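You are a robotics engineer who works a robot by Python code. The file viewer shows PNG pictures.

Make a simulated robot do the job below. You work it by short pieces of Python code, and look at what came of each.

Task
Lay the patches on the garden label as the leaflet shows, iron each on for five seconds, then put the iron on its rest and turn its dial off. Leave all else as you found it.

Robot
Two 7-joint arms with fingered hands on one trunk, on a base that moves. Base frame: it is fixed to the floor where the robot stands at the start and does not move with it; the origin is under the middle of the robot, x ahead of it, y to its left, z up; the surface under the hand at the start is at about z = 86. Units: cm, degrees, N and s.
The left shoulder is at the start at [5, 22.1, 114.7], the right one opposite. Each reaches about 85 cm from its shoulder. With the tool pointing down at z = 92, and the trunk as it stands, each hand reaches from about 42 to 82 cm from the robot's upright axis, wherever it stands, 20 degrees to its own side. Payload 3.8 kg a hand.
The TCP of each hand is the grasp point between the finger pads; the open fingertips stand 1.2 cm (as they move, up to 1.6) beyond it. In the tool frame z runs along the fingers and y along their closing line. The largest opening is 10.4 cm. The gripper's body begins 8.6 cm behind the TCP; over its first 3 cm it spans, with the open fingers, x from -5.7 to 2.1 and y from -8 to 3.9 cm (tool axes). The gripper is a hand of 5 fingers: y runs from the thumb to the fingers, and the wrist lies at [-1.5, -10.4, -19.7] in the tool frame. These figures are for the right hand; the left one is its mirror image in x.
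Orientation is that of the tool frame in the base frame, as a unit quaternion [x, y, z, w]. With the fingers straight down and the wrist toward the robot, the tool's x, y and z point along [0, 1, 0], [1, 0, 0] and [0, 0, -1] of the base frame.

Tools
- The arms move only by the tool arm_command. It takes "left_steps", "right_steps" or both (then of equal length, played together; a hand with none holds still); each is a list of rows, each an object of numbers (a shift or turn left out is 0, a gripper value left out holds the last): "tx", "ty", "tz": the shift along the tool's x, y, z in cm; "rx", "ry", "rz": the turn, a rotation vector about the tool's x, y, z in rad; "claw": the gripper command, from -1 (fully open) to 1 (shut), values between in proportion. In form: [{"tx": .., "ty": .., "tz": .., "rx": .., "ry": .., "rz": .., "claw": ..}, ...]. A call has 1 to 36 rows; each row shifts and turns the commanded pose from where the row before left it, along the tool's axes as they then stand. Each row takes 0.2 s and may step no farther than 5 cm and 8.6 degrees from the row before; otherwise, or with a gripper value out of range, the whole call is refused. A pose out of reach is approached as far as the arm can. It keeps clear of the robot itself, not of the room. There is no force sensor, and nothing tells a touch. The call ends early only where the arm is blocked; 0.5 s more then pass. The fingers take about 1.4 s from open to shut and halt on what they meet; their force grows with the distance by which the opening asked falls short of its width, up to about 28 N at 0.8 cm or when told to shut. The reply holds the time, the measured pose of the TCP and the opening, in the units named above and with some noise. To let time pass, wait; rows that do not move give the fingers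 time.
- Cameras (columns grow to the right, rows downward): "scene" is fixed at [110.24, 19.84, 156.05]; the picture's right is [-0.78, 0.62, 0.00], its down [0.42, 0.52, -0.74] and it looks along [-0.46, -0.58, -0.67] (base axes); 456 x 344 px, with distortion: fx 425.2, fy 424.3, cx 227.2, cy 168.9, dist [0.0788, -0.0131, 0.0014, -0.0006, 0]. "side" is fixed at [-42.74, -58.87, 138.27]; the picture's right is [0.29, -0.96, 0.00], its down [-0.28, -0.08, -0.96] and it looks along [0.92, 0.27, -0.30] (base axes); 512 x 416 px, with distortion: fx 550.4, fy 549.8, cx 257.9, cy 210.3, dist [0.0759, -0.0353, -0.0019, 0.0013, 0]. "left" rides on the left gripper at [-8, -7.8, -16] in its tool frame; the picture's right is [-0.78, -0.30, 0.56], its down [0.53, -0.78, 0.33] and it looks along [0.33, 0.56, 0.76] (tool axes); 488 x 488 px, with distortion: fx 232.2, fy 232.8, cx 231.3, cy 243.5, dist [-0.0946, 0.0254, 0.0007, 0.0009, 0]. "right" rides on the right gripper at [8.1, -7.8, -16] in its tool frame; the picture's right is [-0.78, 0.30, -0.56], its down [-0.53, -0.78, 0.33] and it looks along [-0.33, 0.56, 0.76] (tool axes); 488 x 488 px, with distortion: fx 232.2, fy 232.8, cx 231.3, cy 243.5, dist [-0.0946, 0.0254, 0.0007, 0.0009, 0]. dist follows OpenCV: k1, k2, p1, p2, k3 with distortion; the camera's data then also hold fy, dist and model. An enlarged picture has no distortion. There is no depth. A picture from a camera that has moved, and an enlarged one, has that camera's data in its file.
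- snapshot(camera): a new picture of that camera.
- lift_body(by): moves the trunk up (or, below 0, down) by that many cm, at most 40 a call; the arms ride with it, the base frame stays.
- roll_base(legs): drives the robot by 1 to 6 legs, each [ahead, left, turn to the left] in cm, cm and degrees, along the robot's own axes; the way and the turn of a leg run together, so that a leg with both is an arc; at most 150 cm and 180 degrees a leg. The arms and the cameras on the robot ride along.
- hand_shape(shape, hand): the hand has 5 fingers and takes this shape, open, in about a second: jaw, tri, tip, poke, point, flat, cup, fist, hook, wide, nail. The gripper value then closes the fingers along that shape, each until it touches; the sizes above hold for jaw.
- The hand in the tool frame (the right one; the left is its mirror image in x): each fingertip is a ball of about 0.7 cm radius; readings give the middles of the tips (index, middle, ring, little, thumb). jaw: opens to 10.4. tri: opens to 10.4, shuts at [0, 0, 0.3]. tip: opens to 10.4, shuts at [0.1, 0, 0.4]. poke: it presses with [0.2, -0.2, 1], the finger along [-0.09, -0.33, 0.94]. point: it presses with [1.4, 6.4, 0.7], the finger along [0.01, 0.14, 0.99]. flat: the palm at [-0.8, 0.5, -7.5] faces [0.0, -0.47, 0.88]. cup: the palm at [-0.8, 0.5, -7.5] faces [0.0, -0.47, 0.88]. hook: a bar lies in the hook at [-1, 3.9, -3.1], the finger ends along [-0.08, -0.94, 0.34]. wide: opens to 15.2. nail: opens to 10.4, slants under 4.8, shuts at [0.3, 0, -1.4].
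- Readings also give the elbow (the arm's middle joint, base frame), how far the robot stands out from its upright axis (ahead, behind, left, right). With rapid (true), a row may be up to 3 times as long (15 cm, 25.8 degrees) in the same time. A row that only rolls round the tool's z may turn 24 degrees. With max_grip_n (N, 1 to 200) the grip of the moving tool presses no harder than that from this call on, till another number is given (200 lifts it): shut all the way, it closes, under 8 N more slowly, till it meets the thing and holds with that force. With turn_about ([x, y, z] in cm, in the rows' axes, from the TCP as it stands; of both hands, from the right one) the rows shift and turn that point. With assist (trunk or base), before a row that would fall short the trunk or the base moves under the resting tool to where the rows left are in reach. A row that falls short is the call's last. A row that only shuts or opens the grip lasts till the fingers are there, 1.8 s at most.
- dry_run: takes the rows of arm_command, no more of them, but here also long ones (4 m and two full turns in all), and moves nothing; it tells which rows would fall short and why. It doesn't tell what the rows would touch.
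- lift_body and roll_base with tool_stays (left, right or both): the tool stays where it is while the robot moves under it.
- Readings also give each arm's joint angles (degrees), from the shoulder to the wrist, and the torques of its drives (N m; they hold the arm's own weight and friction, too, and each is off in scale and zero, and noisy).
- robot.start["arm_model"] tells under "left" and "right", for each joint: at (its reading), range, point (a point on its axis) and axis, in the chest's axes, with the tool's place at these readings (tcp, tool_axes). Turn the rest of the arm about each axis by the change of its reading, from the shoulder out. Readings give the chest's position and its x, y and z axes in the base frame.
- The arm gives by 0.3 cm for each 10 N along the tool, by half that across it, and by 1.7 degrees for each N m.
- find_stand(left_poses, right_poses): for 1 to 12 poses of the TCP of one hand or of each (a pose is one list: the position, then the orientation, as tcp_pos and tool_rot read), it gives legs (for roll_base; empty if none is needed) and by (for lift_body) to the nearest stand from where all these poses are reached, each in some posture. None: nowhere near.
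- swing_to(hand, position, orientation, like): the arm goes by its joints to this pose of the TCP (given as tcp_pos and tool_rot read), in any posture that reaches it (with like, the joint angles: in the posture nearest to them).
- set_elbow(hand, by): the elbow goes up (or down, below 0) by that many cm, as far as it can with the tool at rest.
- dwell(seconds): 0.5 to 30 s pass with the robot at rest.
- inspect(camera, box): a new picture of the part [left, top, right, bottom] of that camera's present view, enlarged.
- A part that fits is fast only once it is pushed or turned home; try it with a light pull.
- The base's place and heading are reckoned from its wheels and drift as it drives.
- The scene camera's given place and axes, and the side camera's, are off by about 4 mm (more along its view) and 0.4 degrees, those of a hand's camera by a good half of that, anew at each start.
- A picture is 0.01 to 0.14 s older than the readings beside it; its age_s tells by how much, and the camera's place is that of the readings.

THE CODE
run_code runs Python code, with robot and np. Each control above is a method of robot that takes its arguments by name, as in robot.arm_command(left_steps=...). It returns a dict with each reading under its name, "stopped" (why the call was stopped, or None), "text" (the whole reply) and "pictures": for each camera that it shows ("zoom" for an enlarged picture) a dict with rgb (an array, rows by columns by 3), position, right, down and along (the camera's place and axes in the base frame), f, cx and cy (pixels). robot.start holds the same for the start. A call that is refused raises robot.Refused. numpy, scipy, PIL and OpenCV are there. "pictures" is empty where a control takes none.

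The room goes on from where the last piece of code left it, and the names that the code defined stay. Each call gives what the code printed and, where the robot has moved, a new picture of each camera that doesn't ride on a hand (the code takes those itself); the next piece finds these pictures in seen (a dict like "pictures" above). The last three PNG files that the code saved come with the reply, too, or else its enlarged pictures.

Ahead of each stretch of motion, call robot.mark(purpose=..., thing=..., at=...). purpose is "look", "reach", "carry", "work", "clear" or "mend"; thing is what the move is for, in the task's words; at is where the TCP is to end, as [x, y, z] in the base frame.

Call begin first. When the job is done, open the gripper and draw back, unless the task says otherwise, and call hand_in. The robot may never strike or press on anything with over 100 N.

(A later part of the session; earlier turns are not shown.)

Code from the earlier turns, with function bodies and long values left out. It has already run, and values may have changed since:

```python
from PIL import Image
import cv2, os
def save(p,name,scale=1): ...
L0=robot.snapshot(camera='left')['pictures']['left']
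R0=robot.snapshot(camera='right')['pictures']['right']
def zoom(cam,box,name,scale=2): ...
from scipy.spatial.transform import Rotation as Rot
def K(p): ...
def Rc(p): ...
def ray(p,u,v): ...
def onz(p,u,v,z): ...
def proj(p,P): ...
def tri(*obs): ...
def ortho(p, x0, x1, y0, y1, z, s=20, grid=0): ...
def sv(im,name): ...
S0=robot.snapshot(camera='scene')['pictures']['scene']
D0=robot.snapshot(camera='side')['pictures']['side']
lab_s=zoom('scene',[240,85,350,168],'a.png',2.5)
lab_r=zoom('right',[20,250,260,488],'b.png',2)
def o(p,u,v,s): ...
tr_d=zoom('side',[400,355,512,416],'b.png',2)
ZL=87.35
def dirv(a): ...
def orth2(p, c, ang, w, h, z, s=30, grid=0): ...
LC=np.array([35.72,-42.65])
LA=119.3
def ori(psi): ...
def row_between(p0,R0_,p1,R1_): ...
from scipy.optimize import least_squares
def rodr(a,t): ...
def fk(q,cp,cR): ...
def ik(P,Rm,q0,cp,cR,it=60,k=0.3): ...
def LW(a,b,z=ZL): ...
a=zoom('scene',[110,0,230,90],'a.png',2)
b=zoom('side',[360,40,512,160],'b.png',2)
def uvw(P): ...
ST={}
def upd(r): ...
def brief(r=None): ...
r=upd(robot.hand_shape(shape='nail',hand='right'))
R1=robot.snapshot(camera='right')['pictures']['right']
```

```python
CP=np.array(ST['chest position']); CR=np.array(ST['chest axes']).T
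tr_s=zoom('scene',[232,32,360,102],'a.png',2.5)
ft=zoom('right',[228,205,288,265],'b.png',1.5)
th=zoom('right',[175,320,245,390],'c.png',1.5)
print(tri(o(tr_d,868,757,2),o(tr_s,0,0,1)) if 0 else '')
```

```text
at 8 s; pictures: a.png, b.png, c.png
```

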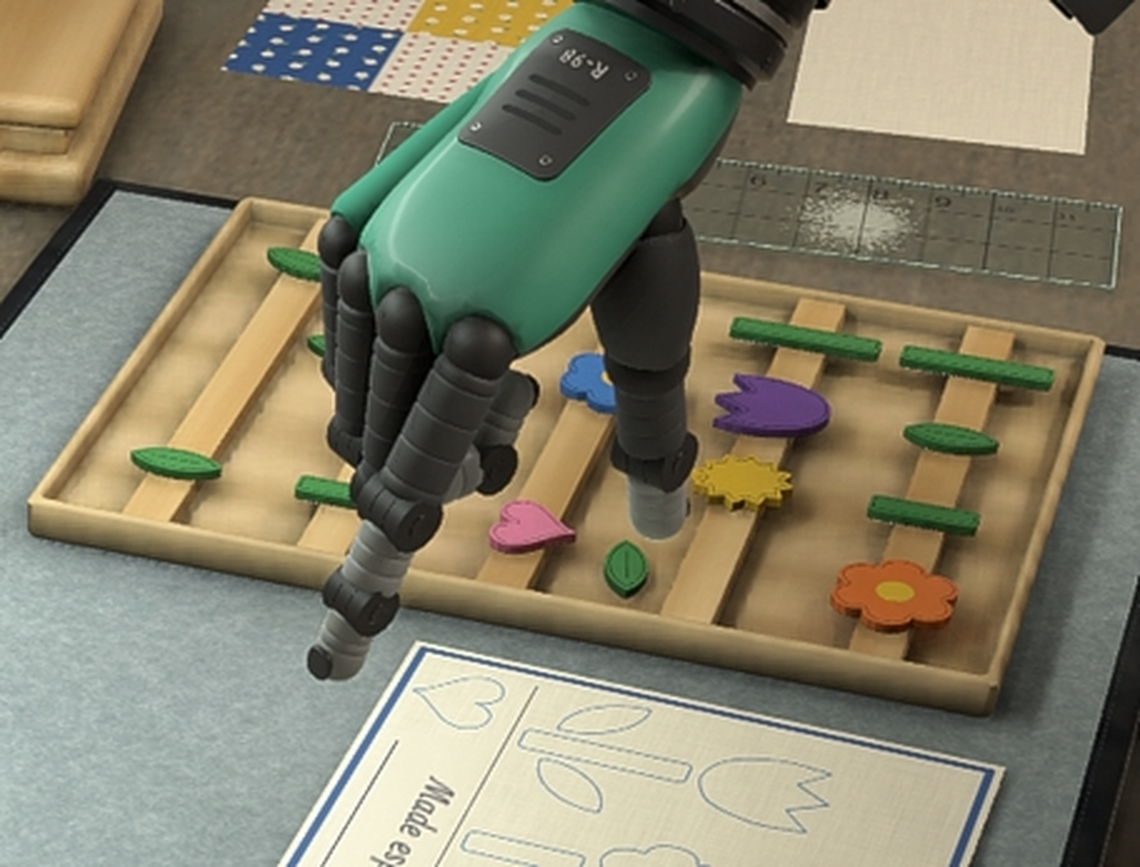

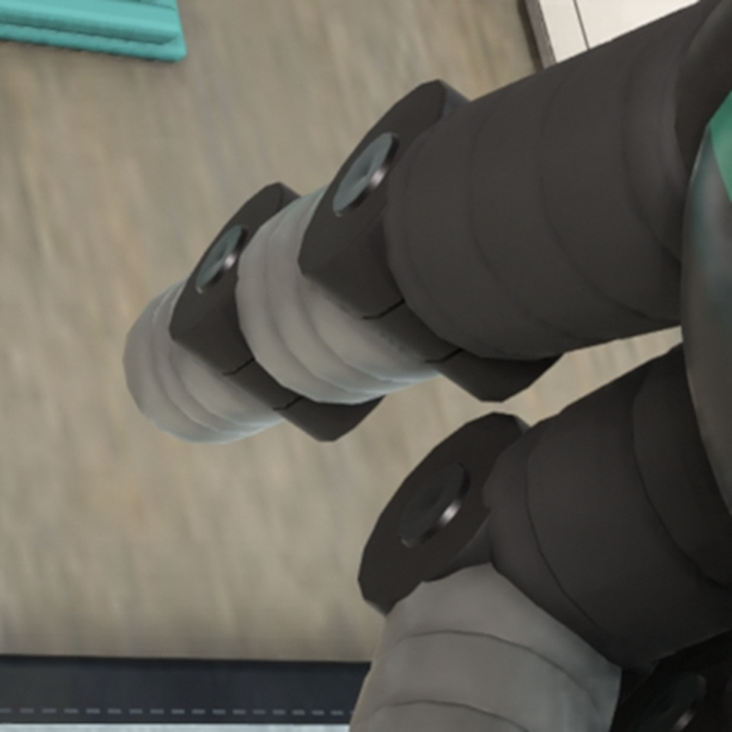

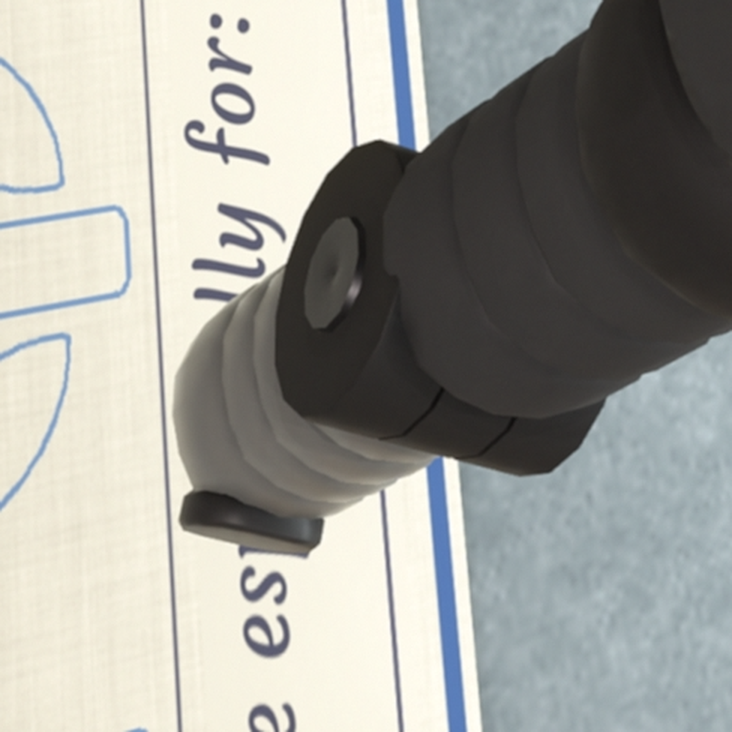

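```python
print(tri(o(tr_d,962,742,2),o(tr_s,131,455,2.5)), tri(o(tr_d,764,780,2),o(tr_s,221,466,2.5)))
print('rim corner',tri(o(tr_d,912,570,2),o(tr_s,30,497,2.5)))
ZP=89.0
im,f=orth2(tr_s,[15,-63],-60.7,26,36,ZP,28,2); sv(im,'a.png')
for n,(u,v) in dict(s1a=(868,500),s1b=(979,519),L1a=(902,352),L1b=(1053,376),L2a=(731,322),L2b=(881,347)).items(): print(n,onz(*o(tr_s,u,v,2.5),ZP).round(2))
from scipy.spatial.transform import Slerp
CMD={'p':np.array([43.87,-40.33,104.02]),'R':ori(0),'c':-1.0}
def psi_of(R_):
    M=R_.as_matrix(); return np.degrees(np.arctan2(M[1,1],M[0,1]))
def claw(g): return float(np.clip(1-2*g/10.4,-1,1))
def to_rows(Ps,Rs,Cs=None,p=None,R_=None):
    p=CMD['p'] if p is None else p; R_=CMD['R'] if R_ is None else R_; rows=[]
    for i,(P,Rn) in enumerate(zip(Ps,Rs)):
        row=row_between(p,R_,P,Rn)
        if Cs is not None and Cs[i] is not None: row['claw']=float(Cs[i])
        rows.append(row); p=np.array(P); R_=Rn
    return rows
def rounded(W,rad=3.):
    W=[np.array(w,float) for w in W]; out=[W[0]]
    for i in range(1,len(W)-1):
        a,b,c=W[i-1],W[i],W[i+1]; la=np.linalg.norm(b-a); lc=np.linalg.norm(c-b)
        if la<1e-6 or lc<1e-6: continue
        ra=min(rad,la*(.7 if i==1 else .5)); rc=min(rad,lc*(.7 if i==len(W)-2 else .5))
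        s=b+(a-b)/la*ra; e=b+(c-b)/lc*rc
        for t in np.linspace(0,1,12): out.append((1-t)**2*s+2*t*(1-t)*b+t*t*e)
    out.append(W[-1]); out=np.array(out)
    d=np.r_[0,np.cumsum(np.linalg.norm(np.diff(out,axis=0),axis=1))]
    s=np.linspace(0,d[-1],400)
    return np.stack([np.interp(s,d,out[:,k]) for k in range(3)],1),s
def plan(W,psi0,psi1,rad=4.,vmax=4.6,wmax=8.2,v0=1.0,v1=1.0,acc=1.1,turn=(0,0),tilt0=None,tilt1=None):
    # one flowing path through W; the hand turns on the way (after turn[0] cm, till turn[1] cm before the end)
    P,s=rounded(W,rad); L=max(s[-1],1e-6)
    a,b=turn[0],L-turn[1]
    if b-a<.3*L: a,b=0,L
    fr=np.clip((s-a)/max(b-a,1e-6),0,1)
    t0=np.zeros(3) if tilt0 is None else np.array(tilt0,float); t1=np.zeros(3) if tilt1 is None else np.array(tilt1,float)
    ang=np.hypot(abs(psi1-psi0),np.degrees(np.linalg.norm(t1-t0))*1.2)
    ds=np.diff(s); dpsi=np.diff(fr)*ang
    sm=(s[1:]+s[:-1])/2
    v=np.minimum(vmax,np.minimum(np.sqrt(v0**2+2*acc*sm),np.sqrt(v1**2+2*acc*(L-sm))))
    dt=np.maximum(ds/v,dpsi/wmax); T=np.r_[0,np.cumsum(dt)]
    n=max(1,int(np.ceil(T[-1]-1e-6))); ts=np.arange(1,n+1)*T[-1]/n
    Ps=np.stack([np.interp(ts,T,P[:,k]) for k in range(3)],1); F=np.interp(ts,T,fr); F[-1]=1
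    return list(Ps),[ori(psi0+(psi1-psi0)*x)*Rot.from_rotvec(t0+(t1-t0)*x) for x in F]
def send(Ps,Rs,Cs=None,dry=True,**kw):
    rows=to_rows(Ps,Rs,Cs)
    if dry and len(rows)<=36:
        d=robot.dry_run(right_steps=rows)
        if not d['text'].startswith('every row is in reach'): raise RuntimeError(d['text'])
    for i in range(0,len(rows),36):
        r=upd(robot.arm_command(right_steps=rows[i:i+36],**kw))
        j=min(i+36,len(rows))-1
        CMD['p']=np.array(Ps[j],float); CMD['R']=Rs[j]
        if r['stopped']:
            print('STOPPED',r['text']); raise RuntimeError('stopped')
    return r
CMD['psi']=0.
def go(W,psi,c=None,cat=0,**kw):
    mg={k:kw.pop(k) for k in ('max_grip_n',) if k in kw}
    Ps,Rs=plan([CMD['p']]+list(W),CMD['psi'],psi,**kw)
    Cs=[c if i>=min(cat,len(Ps)-1) else None for i in range(len(Ps))]
    r=send(Ps,Rs,Cs,**mg); CMD['psi']=psi
    if c is not None: CMD['c']=c
    return r
```

```text
(array([ 29.29441598, -72.45003671,  88.75265908]), [0.39, 0.39]) (array([ 27.4823877 , -69.59593371,  88.85289115]), [0.31, 0.31])
rim corner (array([ 33.92423243, -72.3382139 ,  88.64785743]), [0.27, 0.27])
s1a [ 11.76 -53.14  89.  ]
s1b [  9.75 -49.88  89.  ]
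L1a [  2.54 -59.63  89.  ]
L1b [ -0.36 -54.97  89.  ]
L2a [  5.74 -65.18  89.  ]
L2b [  2.85 -60.37  89.  ]
at 8 s; pictures: a.png
```

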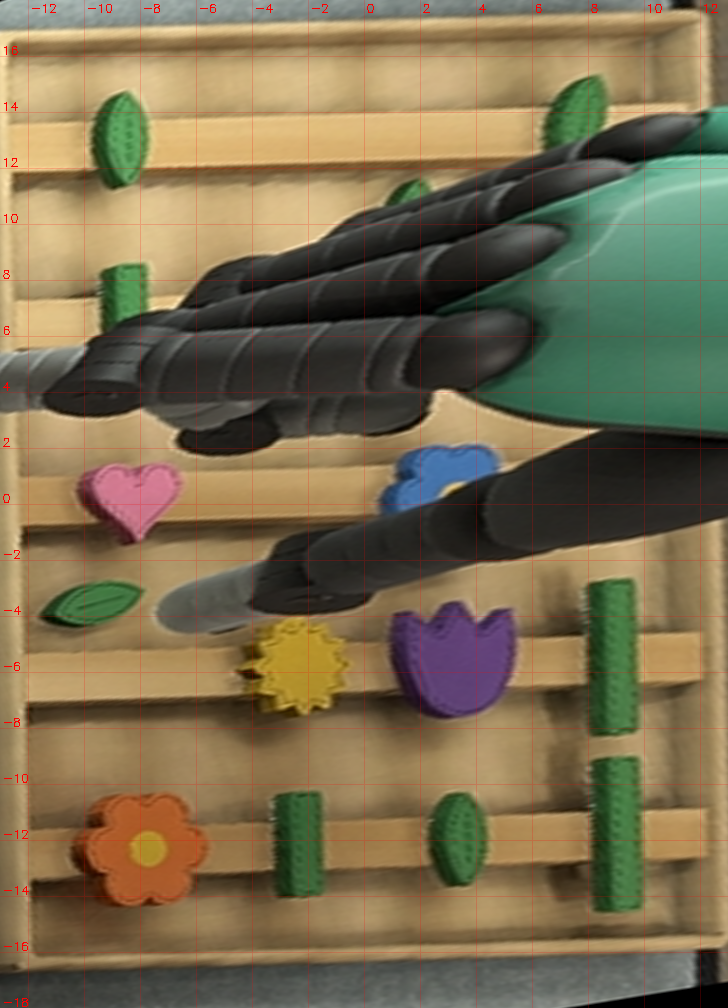

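```python
robot.mark(purpose='reach',thing='short stem patch',at=[10.5,-51.7,88.6])
r=go([[11.5,-51.3,97],[10.53,-51.67,92.5]],31.6,c=claw(2.2),max_grip_n=5); brief(); print(ST['right_fingertips'])
R2=robot.snapshot(camera='right')['pictures']['right']; save(R2,'a.png',2)
def tool(): return np.array(ST['right_tcp_pos']),Rot.from_quat(ST['right_tool_rot'])
def hz(P,half=45,name=None,scale=2,cam='right',base=None):
    base=base or robot.snapshot(camera=cam)['pictures'][cam]
    u,v=proj(base,P).mean(0); Hh,Ww=base['rgb'].shape[:2]
    box=[int(max(0,u-half)),int(max(0,v-half)),int(min(Ww,u+half)),int(min(Hh,v+half))]
    p=robot.inspect(camera=cam,box=box)['pictures']['zoom']
    if name: save(p,name,scale)
    return p
z=hz([10.53,-51.67,90.5],55,'b.png'); H1=z
print({k:v for k,v in z.items() if k!='rgb'})
```

```text
t 11.1 stop None pos [10.52, -51.62, 92.55] psi 31.3 z [ 0.004  0.003 -1.   ] gap 2.13 q [-47.5, 15.8, 64.7, 108.6, 85.5, -86.0, -79.3] elb [-18.22, -32.69, 112.24]
[[0.24, 1.79, -1.33], [-0.9, -0.34, -4.67], [-2.49, -0.73, -5.53], [-3.75, -0.84, -6.18], [0.21, -1.9, -1.51]]
{'position': array([ -0.4 , -48.93, 108.36]), 'right': array([ 0.6568, -0.5088,  0.5565]), 'down': array([-0.3815, -0.8609, -0.3368]), 'along': array([ 0.6505,  0.0089, -0.7595]), 'f': 1005.9, 'cx': 312.8, 'cy': 37.5, 'age_s': 0.119}
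at 11 s; pictures: scene, side, a.png, b.png
```

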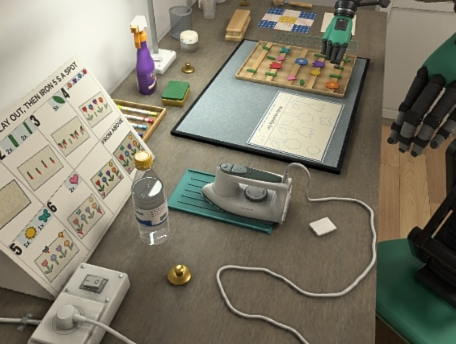

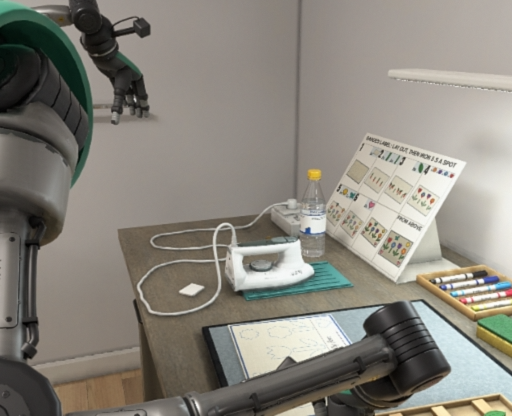

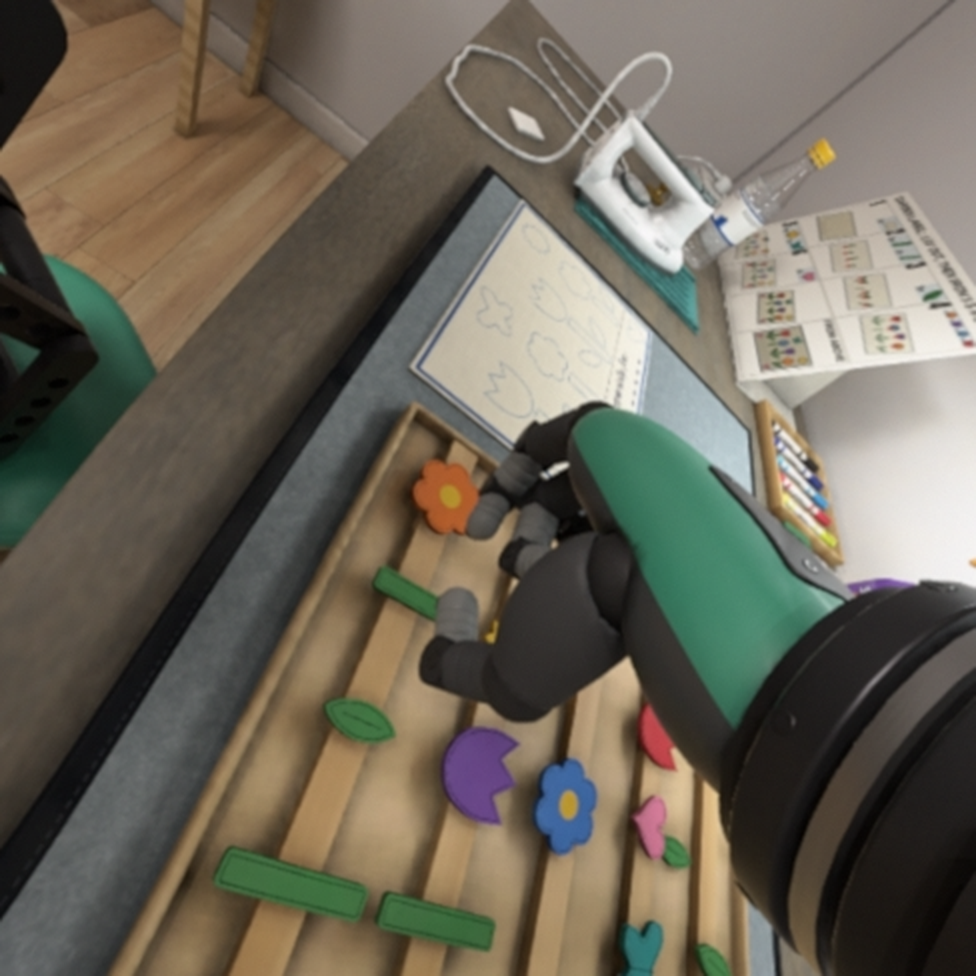

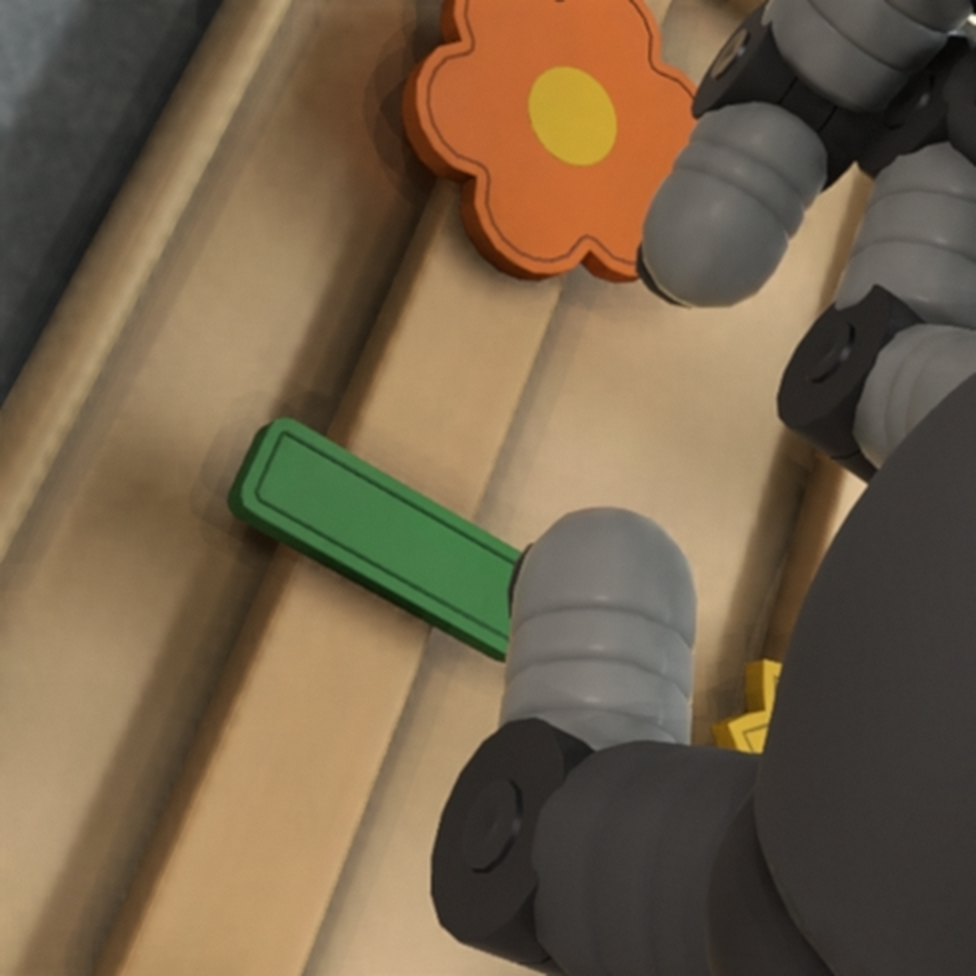

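```python
tr_s=zoom('scene',[232,32,360,102],'a.png',2.5)
nl_s=zoom('scene',[315,28,365,72],'b.png',2)
H1b=hz([5,-58,88.85],130,'c.png',base=R2)
```

```text
at 11 s; pictures: a.png, b.png, c.png
```

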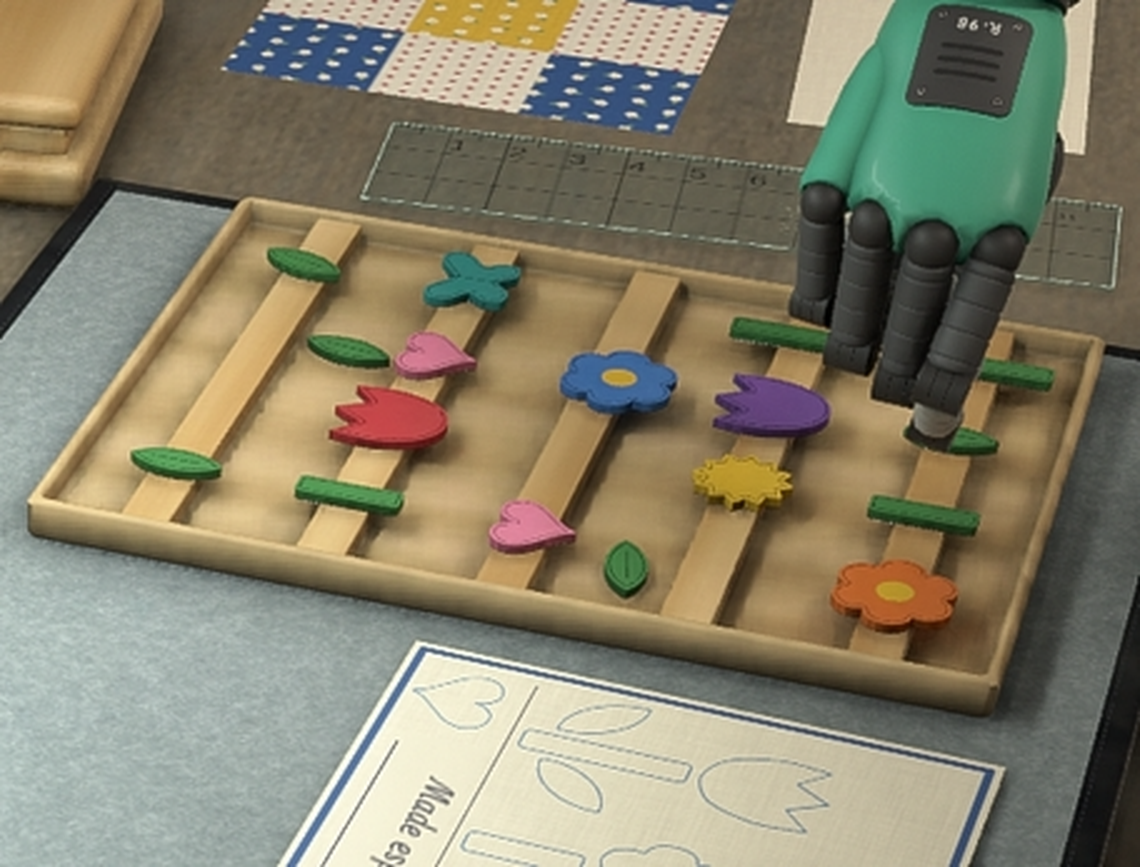

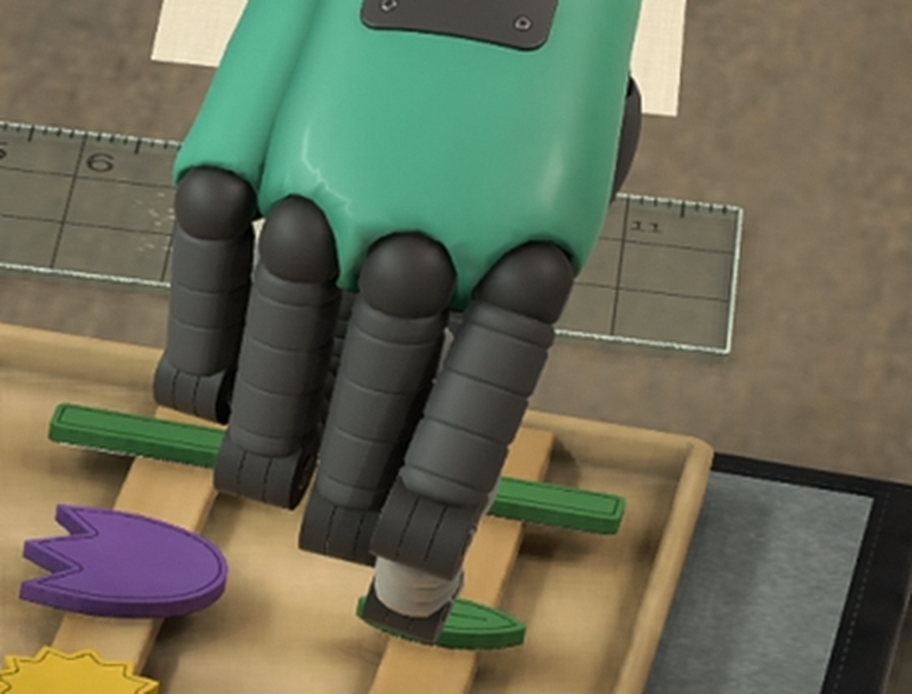

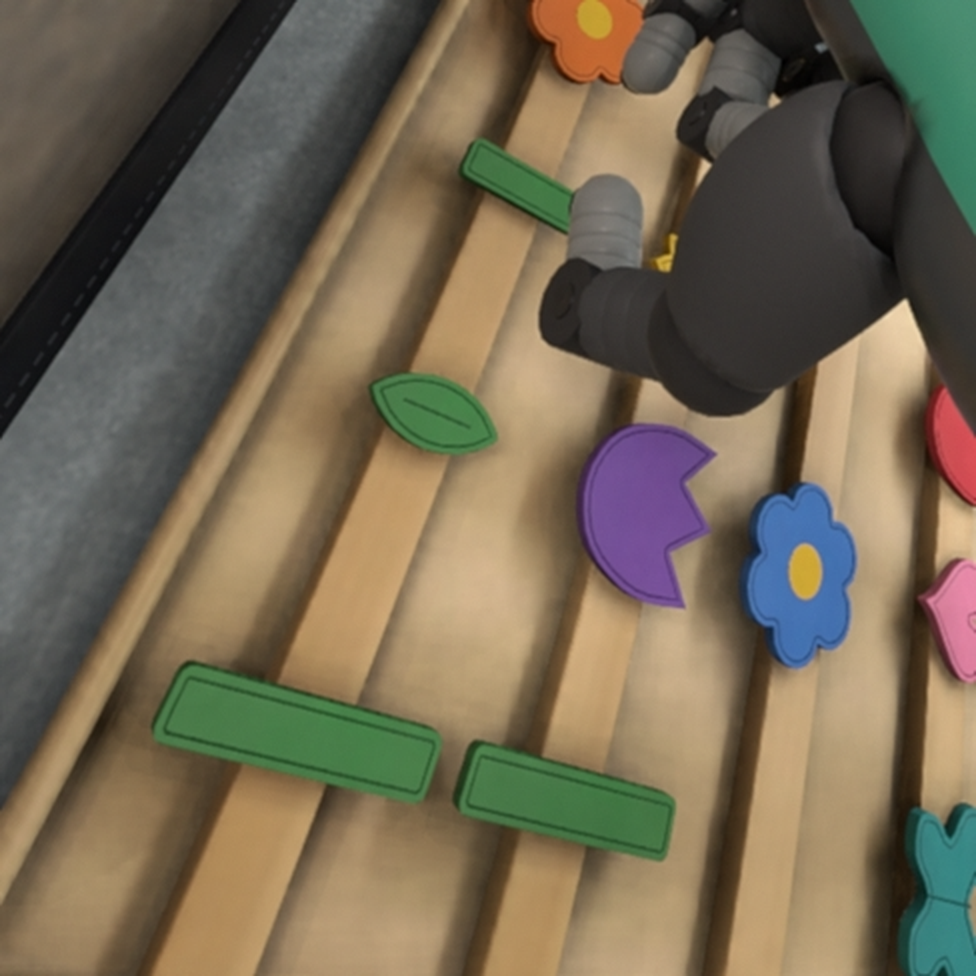

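```python
print('orange',tri(o(tr_s,896,592,2.5),o(H1,572,116,2)))
print('blue',tri(o(tr_s,620,377,2.5),o(H1b,806,571,2)))
print('tul',tri(o(tr_s,735,374,2.5),o(H1b,685,607,2)),tri(o(tr_s,715,396,2.5),o(H1b,711,529,2)),tri(o(tr_s,713,422,2.5),o(H1b,717,453,2)))
p,R_=tool()
def mark_pts(pic,P,scale=2,rad=None,col=(255,0,0),im=None):
    if im is None: im=np.array(Image.fromarray(pic['rgb'].astype(np.uint8)).resize((pic['rgb'].shape[1]*scale,pic['rgb'].shape[0]*scale),Image.LANCZOS))
    for X in np.atleast_2d(P):
        uv=(proj(pic,X)[0]+.5)*scale-.5
        cv2.drawMarker(im,(int(round(uv[0])),int(round(uv[1]))),col,cv2.MARKER_CROSS,8,1)
        if rad:
            d=X-pic['position']; d/=np.linalg.norm(d); a=np.cross(d,[0,0,1]); a/=np.linalg.norm(a); b=np.cross(d,a)
            t=np.linspace(0,2*np.pi,40); C=X+rad*(np.outer(np.cos(t),a)+np.outer(np.sin(t),b))
            cv2.polylines(im,[np.round((proj(pic,C)+.5)*scale-.5).astype(np.int32)],True,col,1)
    return im
tips=p+R_.apply(np.array(ST['right_fingertips'])[[0,4]])
print(tips)
sv(mark_pts(H1,tips,2,.7),'a.png')
im,f=orth2(H1,[10.53,-51.67],31.3,12,12,88.85,70,1); sv(im,'b.png')
im,f=orth2(tr_s,[10.53,-51.67],31.3,12,12,88.85,70,1); sv(im,'c.png')
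```

```text
orange (array([ 15.28724994, -48.76390392,  88.72247722]), [0.04, 0.04])
blue (array([ 11.63967372, -65.21702971,  88.76493794]), [0.1, 0.1])
tul (array([  8.06999097, -62.82659379,  88.68341495]), [0.09, 0.09]) (array([  9.82216539, -62.17782861,  88.64716517]), [0.09, 0.09]) (array([ 11.19770835, -60.99538891,  88.57953624]), [0.11, 0.11])
[[ 11.91917584 -50.48749109  93.88803233]
 [  8.78234001 -52.43246524  94.05154519]]
at 11 s; pictures: a.png, b.png, c.png
```

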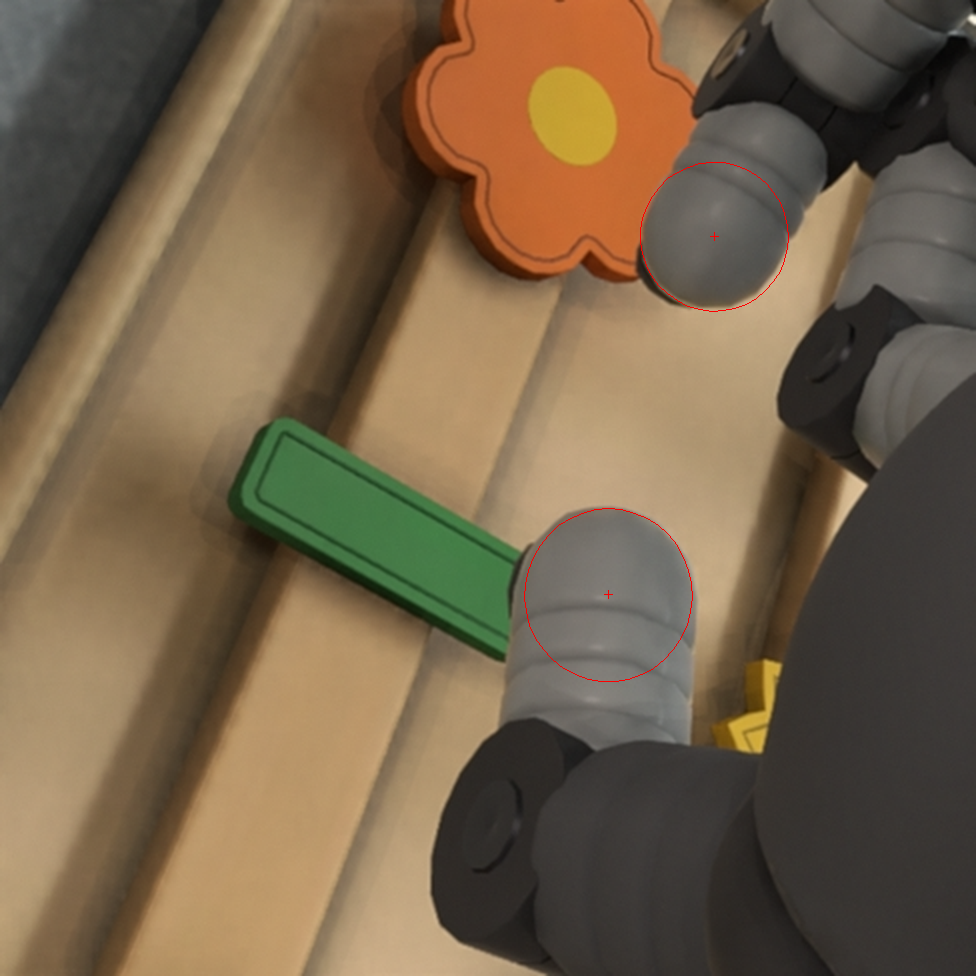

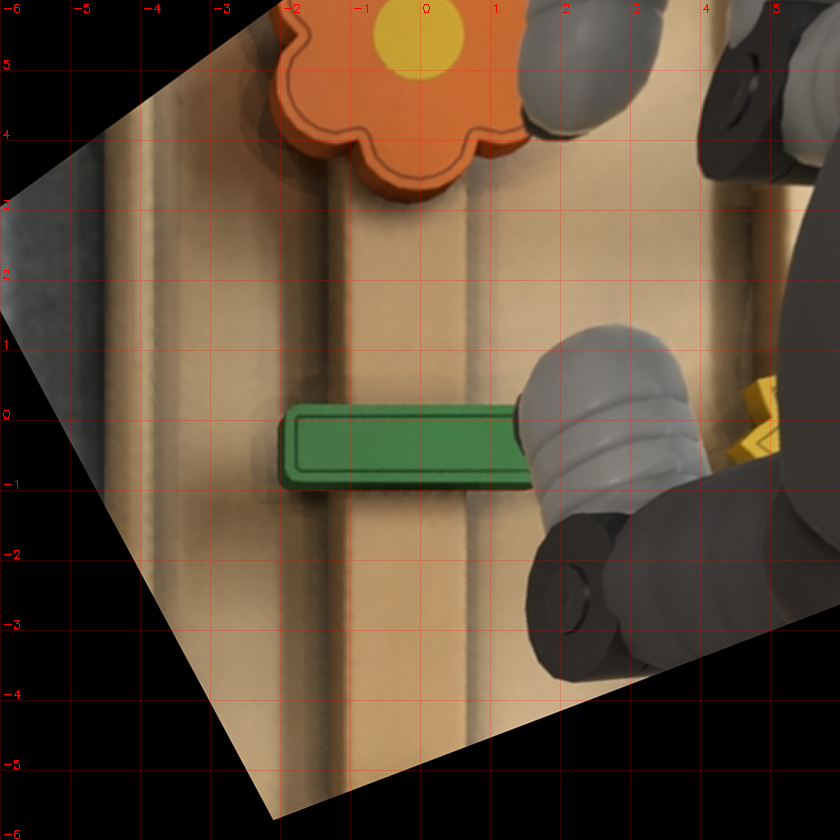

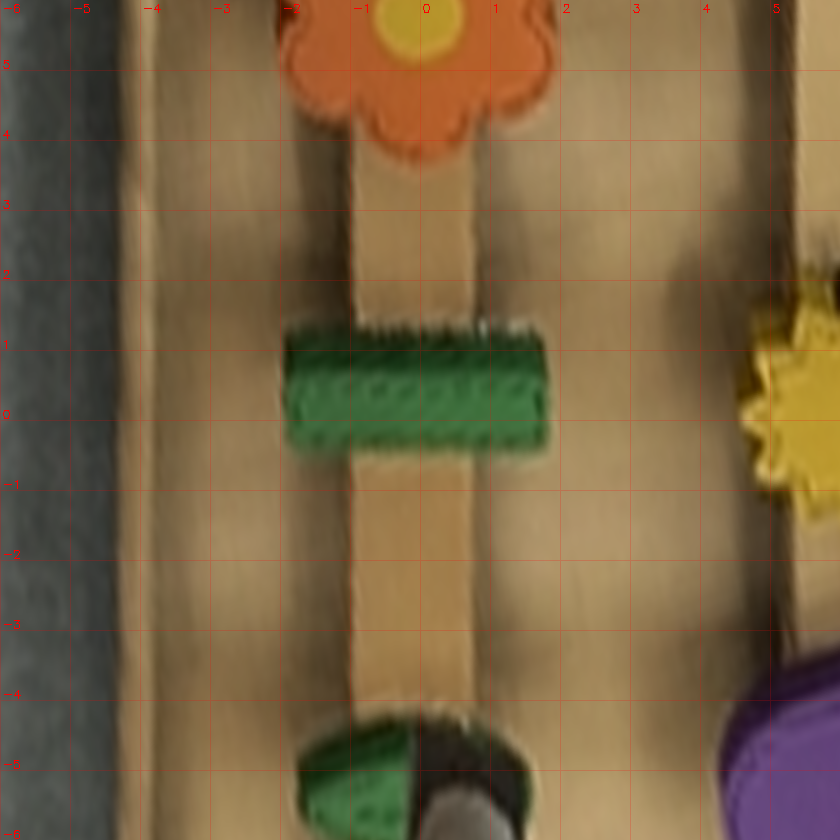

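```python
def avgpose(cam='right',n=4):
    ps=[robot.snapshot(camera=cam)['pictures'][cam] for _ in range(n)]
    return ps
ps=avgpose(n=5)
print(np.array([p['position'] for p in ps])); print(np.array([p['along'] for p in ps]))
lab_r2=hz(LW(-4,3),62,'a.png',base=R2)
im,f=orth2(lab_r2,LC,LA,31,23,ZL,38,2); sv(im,'b.png')
```

```text
[[ -0.4  -48.93 108.36]
 [ -0.4  -48.93 108.36]
 [ -0.4  -48.93 108.36]
 [ -0.4  -48.93 108.36]
 [ -0.4  -48.93 108.36]]
[[ 0.6505  0.0089 -0.7595]
 [ 0.6505  0.0089 -0.7595]
 [ 0.6505  0.0089 -0.7595]
 [ 0.6505  0.0089 -0.7595]
 [ 0.6505  0.0089 -0.7595]]
at 11 s; pictures: a.png, b.png
```

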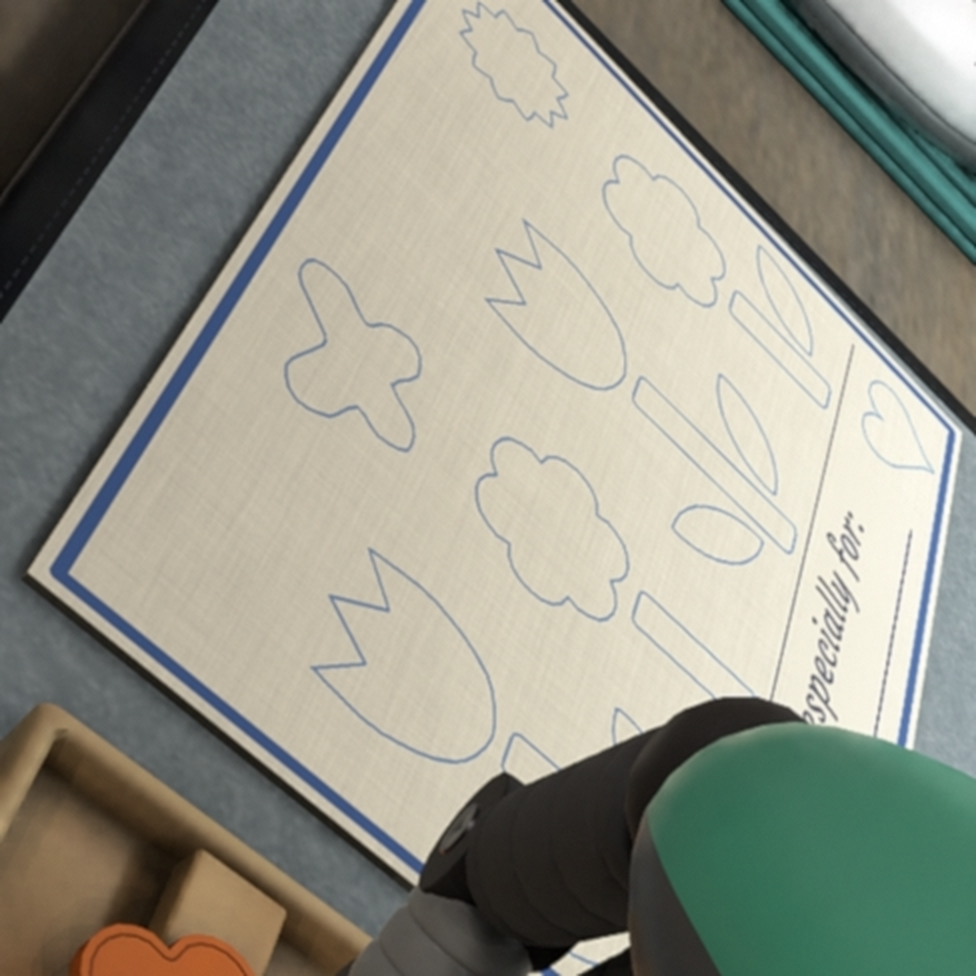

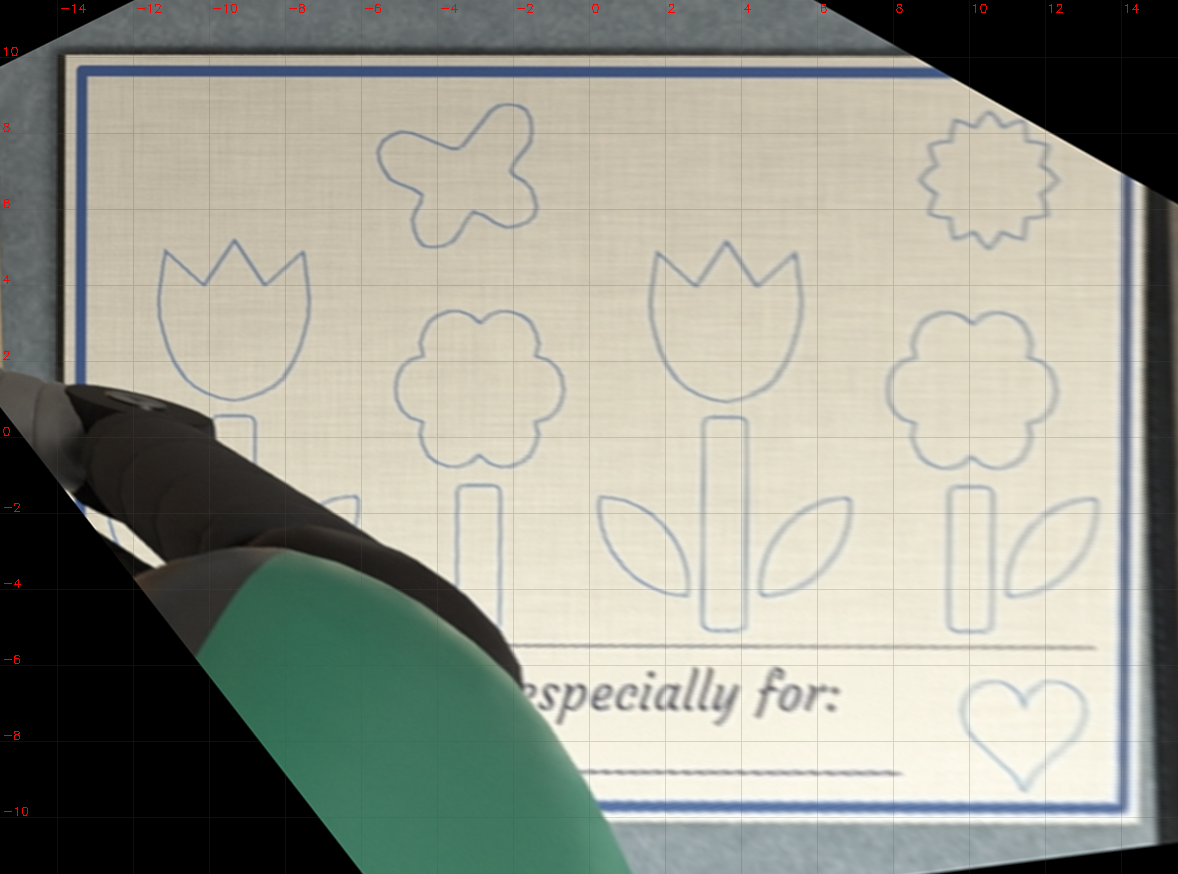

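```python
def blue(im):
    f=im.astype(np.float32); g=f[...,0]-0.0*f[...,2]
    bg=cv2.medianBlur(im[...,0].copy(),21).astype(np.float32)
    return cv2.GaussianBlur(np.clip((bg-g)/np.maximum(bg,30),0,.4),(0,0),1.6)
SS=38
feat=[(-3.6,7),(10,6.8),(3.2,3.3),(-3.2,1.35),(9.6,1.35),(3.2,-3),(10.5,-3),(11,-7.5),(-9.6,3.3),(-9.6,-3),(-11,-7.5)]
refim,reff=orth2(lab_s,LC,LA,31,23,ZL,SS); refb=blue(refim)
def match(p,fs,half=2.2,z=ZL):
    im,f=orth2(p,LC,LA,31,23,z,SS); bb=blue(im); out={}
    for i in fs:
        a,b=feat[i]; cx=int(round((15.5+a)*SS)); cy=int(round((11.5-b)*SS)); h=int(half*SS); m=30
        T=refb[cy-h:cy+h,cx-h:cx+h]; S_=bb[cy-h-m:cy+h+m,cx-h-m:cx+h+m]
        c=cv2.matchTemplate(S_,T,cv2.TM_CCOEFF_NORMED); _,mx,_,(x,y)=cv2.minMaxLoc(c)
        dx=(c[y,x+1]-c[y,x-1])/(2*(2*c[y,x]-c[y,x+1]-c[y,x-1])); dy=(c[y+1,x]-c[y-1,x])/(2*(2*c[y,x]-c[y+1,x]-c[y-1,x]))
        P=f(cx+x+dx-m,cy+y+dy-m); out[i]=(proj(p,P)[0],mx,(round((x+dx-m)/SS,2),round(-(y+dy-m)/SS,2)))
    return out
OB=[]
for name,p,fs in (('s',lab_s,range(11)),('r0',lab_r,[0,1,2,3,4,5,6,7,10]),('r2',lab_r2,[0,1,2,3,4,5,6,7,8])):
    m=match(p,fs); print(name,{k:(round(v[1],2),v[2]) for k,v in m.items()})
    for k,v in m.items(): OB.append((name,p,('L',k),v[0]))
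for k,(a,b) in enumerate([((896,592),(H1,572,116)),((620,377),(H1b,806,571))]):
    OB.append(('s',tr_s,('T',k),np.array(o(tr_s,*a,2.5)[1:]))); OB.append(('r2',b[0],('T',k),np.array(o(*b,2)[1:])))
def corr(p,e):
    # e: shift and turn in the camera's own axes
    M=Rc(p); q=dict(p); q['position']=np.array(p['position'])+M.T@e[:3]
    M2=Rot.from_rotvec(e[3:]).as_matrix()@M; q['right'],q['down'],q['along']=M2; return q
def ba(OB,tipobs):
    views=sorted({x[0] for x in OB if x[0] not in('s','d')})
    keys=sorted({x[2] for x in OB}); X0=[]
    for k in keys:
        ob=[x for x in OB if x[2]==k][0]; X0.append(onz(ob[1],*ob[3],ZL if k[0]=='L' else 88.8)[:2])
    nv=len(views)
    def res(x):
        es,eh=x[:6],x[6:12]; zl,zt=x[12:14]; ev=x[14:14+6*nv].reshape(-1,6); XY=x[14+6*nv:].reshape(-1,2); r=[]
        cache={}
        for name,p,k,uv in OB:
            if id(p) not in cache: cache[id(p)]=corr(p,es if name=='s' else eh+ev[views.index(name)])
            P=np.r_[XY[keys.index(k)],zl if k[0]=='L' else zt]
            r+=list((proj(cache[id(p)],P)[0]-uv)/1.0)
        for p,P,uv in tipobs: r+=list((proj(corr(p,eh),P)[0]-uv)/3.)
        r+=list(es/np.r_[.4,.4,.6,[.007]*3])+list(eh/np.r_[.2,.2,.3,[.004]*3])+list((ev/np.r_[[.05]*3,[.0012]*3]).ravel())
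        return np.array(r)
    x0=np.r_[np.zeros(12),ZL,88.8,np.zeros(6*nv),np.ravel(X0)]
    s=least_squares(res,x0); C=np.linalg.inv(s.jac.T@s.jac)
    print('cost',s.cost,'scene',s.x[:6].round(4),'hand',s.x[6:12].round(4),'z',s.x[12:14].round(2),np.sqrt(np.diag(C))[12:14].round(2))
    return s.x,keys,s.x[14+6*nv:].reshape(-1,2)
tipobs=[(H1,tips[0],np.array(o(H1,715,233,2)[1:])),(H1,tips[1],np.array(o(H1,608,594,2)[1:]))]
xx,keys,XY=ba(OB,tipobs)
for pic,rd in ((R0,robot.start),(R2,ST)):
    Rr=Rot.from_quat(rd['right_tool_rot']); print(Rr.inv().apply(pic['position']-np.array(rd['right_tcp_pos'])),Rr.inv().apply(pic['along']))
```

```text
s {0: (1.0, (np.float32(0.0), np.float32(-0.0))), 1: (1.0, (np.float32(0.0), np.float32(0.0))), 2: (1.0, (np.float32(-0.0), np.float32(0.0))), 3: (1.0, (np.float32(-0.0), np.float32(0.0))), 4: (1.0, (np.float32(-0.0), np.float32(0.0))), 5: (1.0, (np.float32(-0.0), np.float32(0.0))), 6: (1.0, (np.float32(-0.0), np.float32(0.0))), 7: (1.0, (np.float32(-0.0), np.float32(-0.0))), 8: (1.0, (np.float32(-0.0), np.float32(0.0))), 9: (1.0, (np.float32(-0.0), np.float32(0.0))), 10: (1.0, (np.float32(0.0), np.float32(0.0)))}
r0 {0: (0.97, (np.float32(-0.11), np.float32(0.14))), 1: (0.97, (np.float32(0.08), np.float32(0.2))), 2: (0.96, (np.float32(0.01), np.float32(0.14))), 3: (0.96, (np.float32(-0.06), np.float32(0.11))), 4: (0.96, (np.float32(0.11), np.float32(0.16))), 5: (0.97, (np.float32(0.06), np.float32(0.08))), 6: (0.96, (np.float32(0.15), np.float32(0.13))), 7: (0.95, (np.float32(0.2), np.float32(0.1))), 10: (0.98, (np.float32(-0.09), np.float32(0.01)))}
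r2 {0: (0.93, (np.float32(0.2), np.float32(0.07))), 1: (0.92, (np.float32(0.51), np.float32(0.11))), 2: (0.92, (np.float32(0.36), np.float32(0.04))), 3: (0.92, (np.float32(0.23), np.float32(0.01))), 4: (0.9, (np.float32(0.51), np.float32(0.05))), 5: (0.96, (np.float32(0.38), np.float32(-0.05))), 6: (0.91, (np.float32(0.53), np.float32(-0.01))), 7: (0.93, (np.float32(0.57), np.float32(-0.05))), 8: (0.92, (np.float32(0.08), np.float32(-0.01)))}
cost 1.117829145837336 scene [ 4.470e-02  1.940e-01 -3.178e-01 -1.100e-03 -3.000e-04  5.200e-03] hand [-0.0092  0.0118  0.1305  0.0013 -0.0005  0.0009] z [87.45 88.87] [0.16 0.19]
[  8.05244534  -7.73244534 -15.85770517] [-0.33447648  0.55647648  0.76044133]
[  7.97982403  -7.85771413 -15.84352667] [-0.33084334  0.55685343  0.76192299]
at 11 s; pictures: none, as the robot has not moved
```

```python
ES,EH=xx[:6].copy(),xx[6:12].copy(); ZL=87.45; ZP=88.87
from scipy import ndimage as ni
S_=60
def trace(p,seed,c=None):
    im,f=orth2(p,LC,LA,31,23,ZL,S_); g=im[...,0].astype(np.float32)
    bg=cv2.medianBlur(im[...,0].copy(),41).astype(np.float32); b=cv2.GaussianBlur((bg-g)/np.maximum(bg,30),(0,0),1.5)
    lab,n=ni.label(b<.07); l=lab[int((11.5-seed[1])*S_),int((15.5+seed[0])*S_)]
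    m=ni.binary_fill_holes(lab==l)
    # grow to the middle of the line
    d=ni.distance_transform_edt(~m); ws=[b[(d>k-.5)&(d<=k+.5)].mean() for k in range(1,9)]; k=1+np.argmax(ws)
    m=d<=k
    cs=max(cv2.findContours(m.astype(np.uint8),cv2.RETR_EXTERNAL,cv2.CHAIN_APPROX_NONE)[0],key=len)[:,0].astype(float)
    cs=ni.gaussian_filter1d(cs,1.5,axis=0,mode='wrap')
    ab=np.stack([(cs[:,0]+.5)/S_-15.5,11.5-(cs[:,1]+.5)/S_],1)
    cy,cx=ni.center_of_mass(m); return ab,np.array([(cx+.5)/S_-15.5,11.5-(cy+.5)/S_]),m.sum()/S_**2
seeds=dict(L1=(-9.6,-2),S1=(-3.2,-3),L2=(3.2,-2),S2=(9.6,-3),f1=(-11.7,-2.75),f2=(-7.5,-2.75),f3=(1.1,-2.75),f4=(5.3,-2.75),f5=(11.7,-2.75),red=(-9.6,3),blue=(-3.2,1.3),purple=(3.2,3),orange=(9.6,1.3),sun=(10,6.8),fly=(-3.6,7),h1=(-11,-7.7),h2=(11,-7.7))
cr=corr(lab_r,EH); cs_=corr(lab_s,ES); OUT={}
for k,s in seeds.items():
    a=trace(cs_,s); b=trace(cr,s) if k not in('f1','red') else a
    OUT[k]=b; print(k,a[1].round(2),b[1].round(2),round(a[2],2),round(b[2],2),(b[0].max(0)-b[0].min(0)).round(2))
```

```text
L1 [-9.52 -2.18] [-9.53 -2.16] 6.31 6.25 [1.13 5.58]
S1 [-3.15 -3.09] [-3.15 -3.07] 4.11 4.19 [1.12 3.77]
L2 [ 3.22 -2.2 ] [ 3.24 -2.18] 6.1 6.16 [1.13 5.55]
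S2 [ 9.59 -3.12] [ 9.62 -3.09] 4.11 4.28 [1.15 3.8 ]
f1 [ 0.04 -0.01] [ 0.04 -0.01] 515.37 515.37 [27.15 19.22]
f2 [-7.43 -2.77] [-7.44 -2.76] 3.52 3.58 [2.32 2.52]
f3 [ 1.12 -2.79] [ 1.14 -2.77] 3.5 3.56 [2.3  2.55]
f4 [ 5.31 -2.8 ] [ 5.33 -2.78] 3.55 3.55 [2.32 2.55]
f5 [11.68 -2.82] [11.72 -2.79] 3.57 3.53 [2.32 2.53]
red [-9.52  2.97] [-9.52  2.97] 11.24 11.24 [3.85 4.03]
blue [-3.15  1.3 ] [-3.14  1.32] 13.01 13.14 [4.35 4.08]
purple [3.23 2.95] [3.25 2.98] 11.33 11.48 [3.9  4.08]
orange [9.6  1.28] [9.63 1.3 ] 13.09 13.08 [4.33 4.07]
sun [10.01  6.76] [10.03  6.78] 7.98 8.0 [3.47 3.48]
fly [-3.56  6.85] [-3.55  6.87] 8.77 8.95 [4.1  3.73]
h1 [ 0.04 -0.01] [-10.93  -7.35] 515.37 5.68 [3.2  2.75]
h2 [10.98 -7.42] [11.01 -7.39] 5.61 5.67 [3.18 2.76]
at 11 s; pictures: none, as the robot has not moved
```

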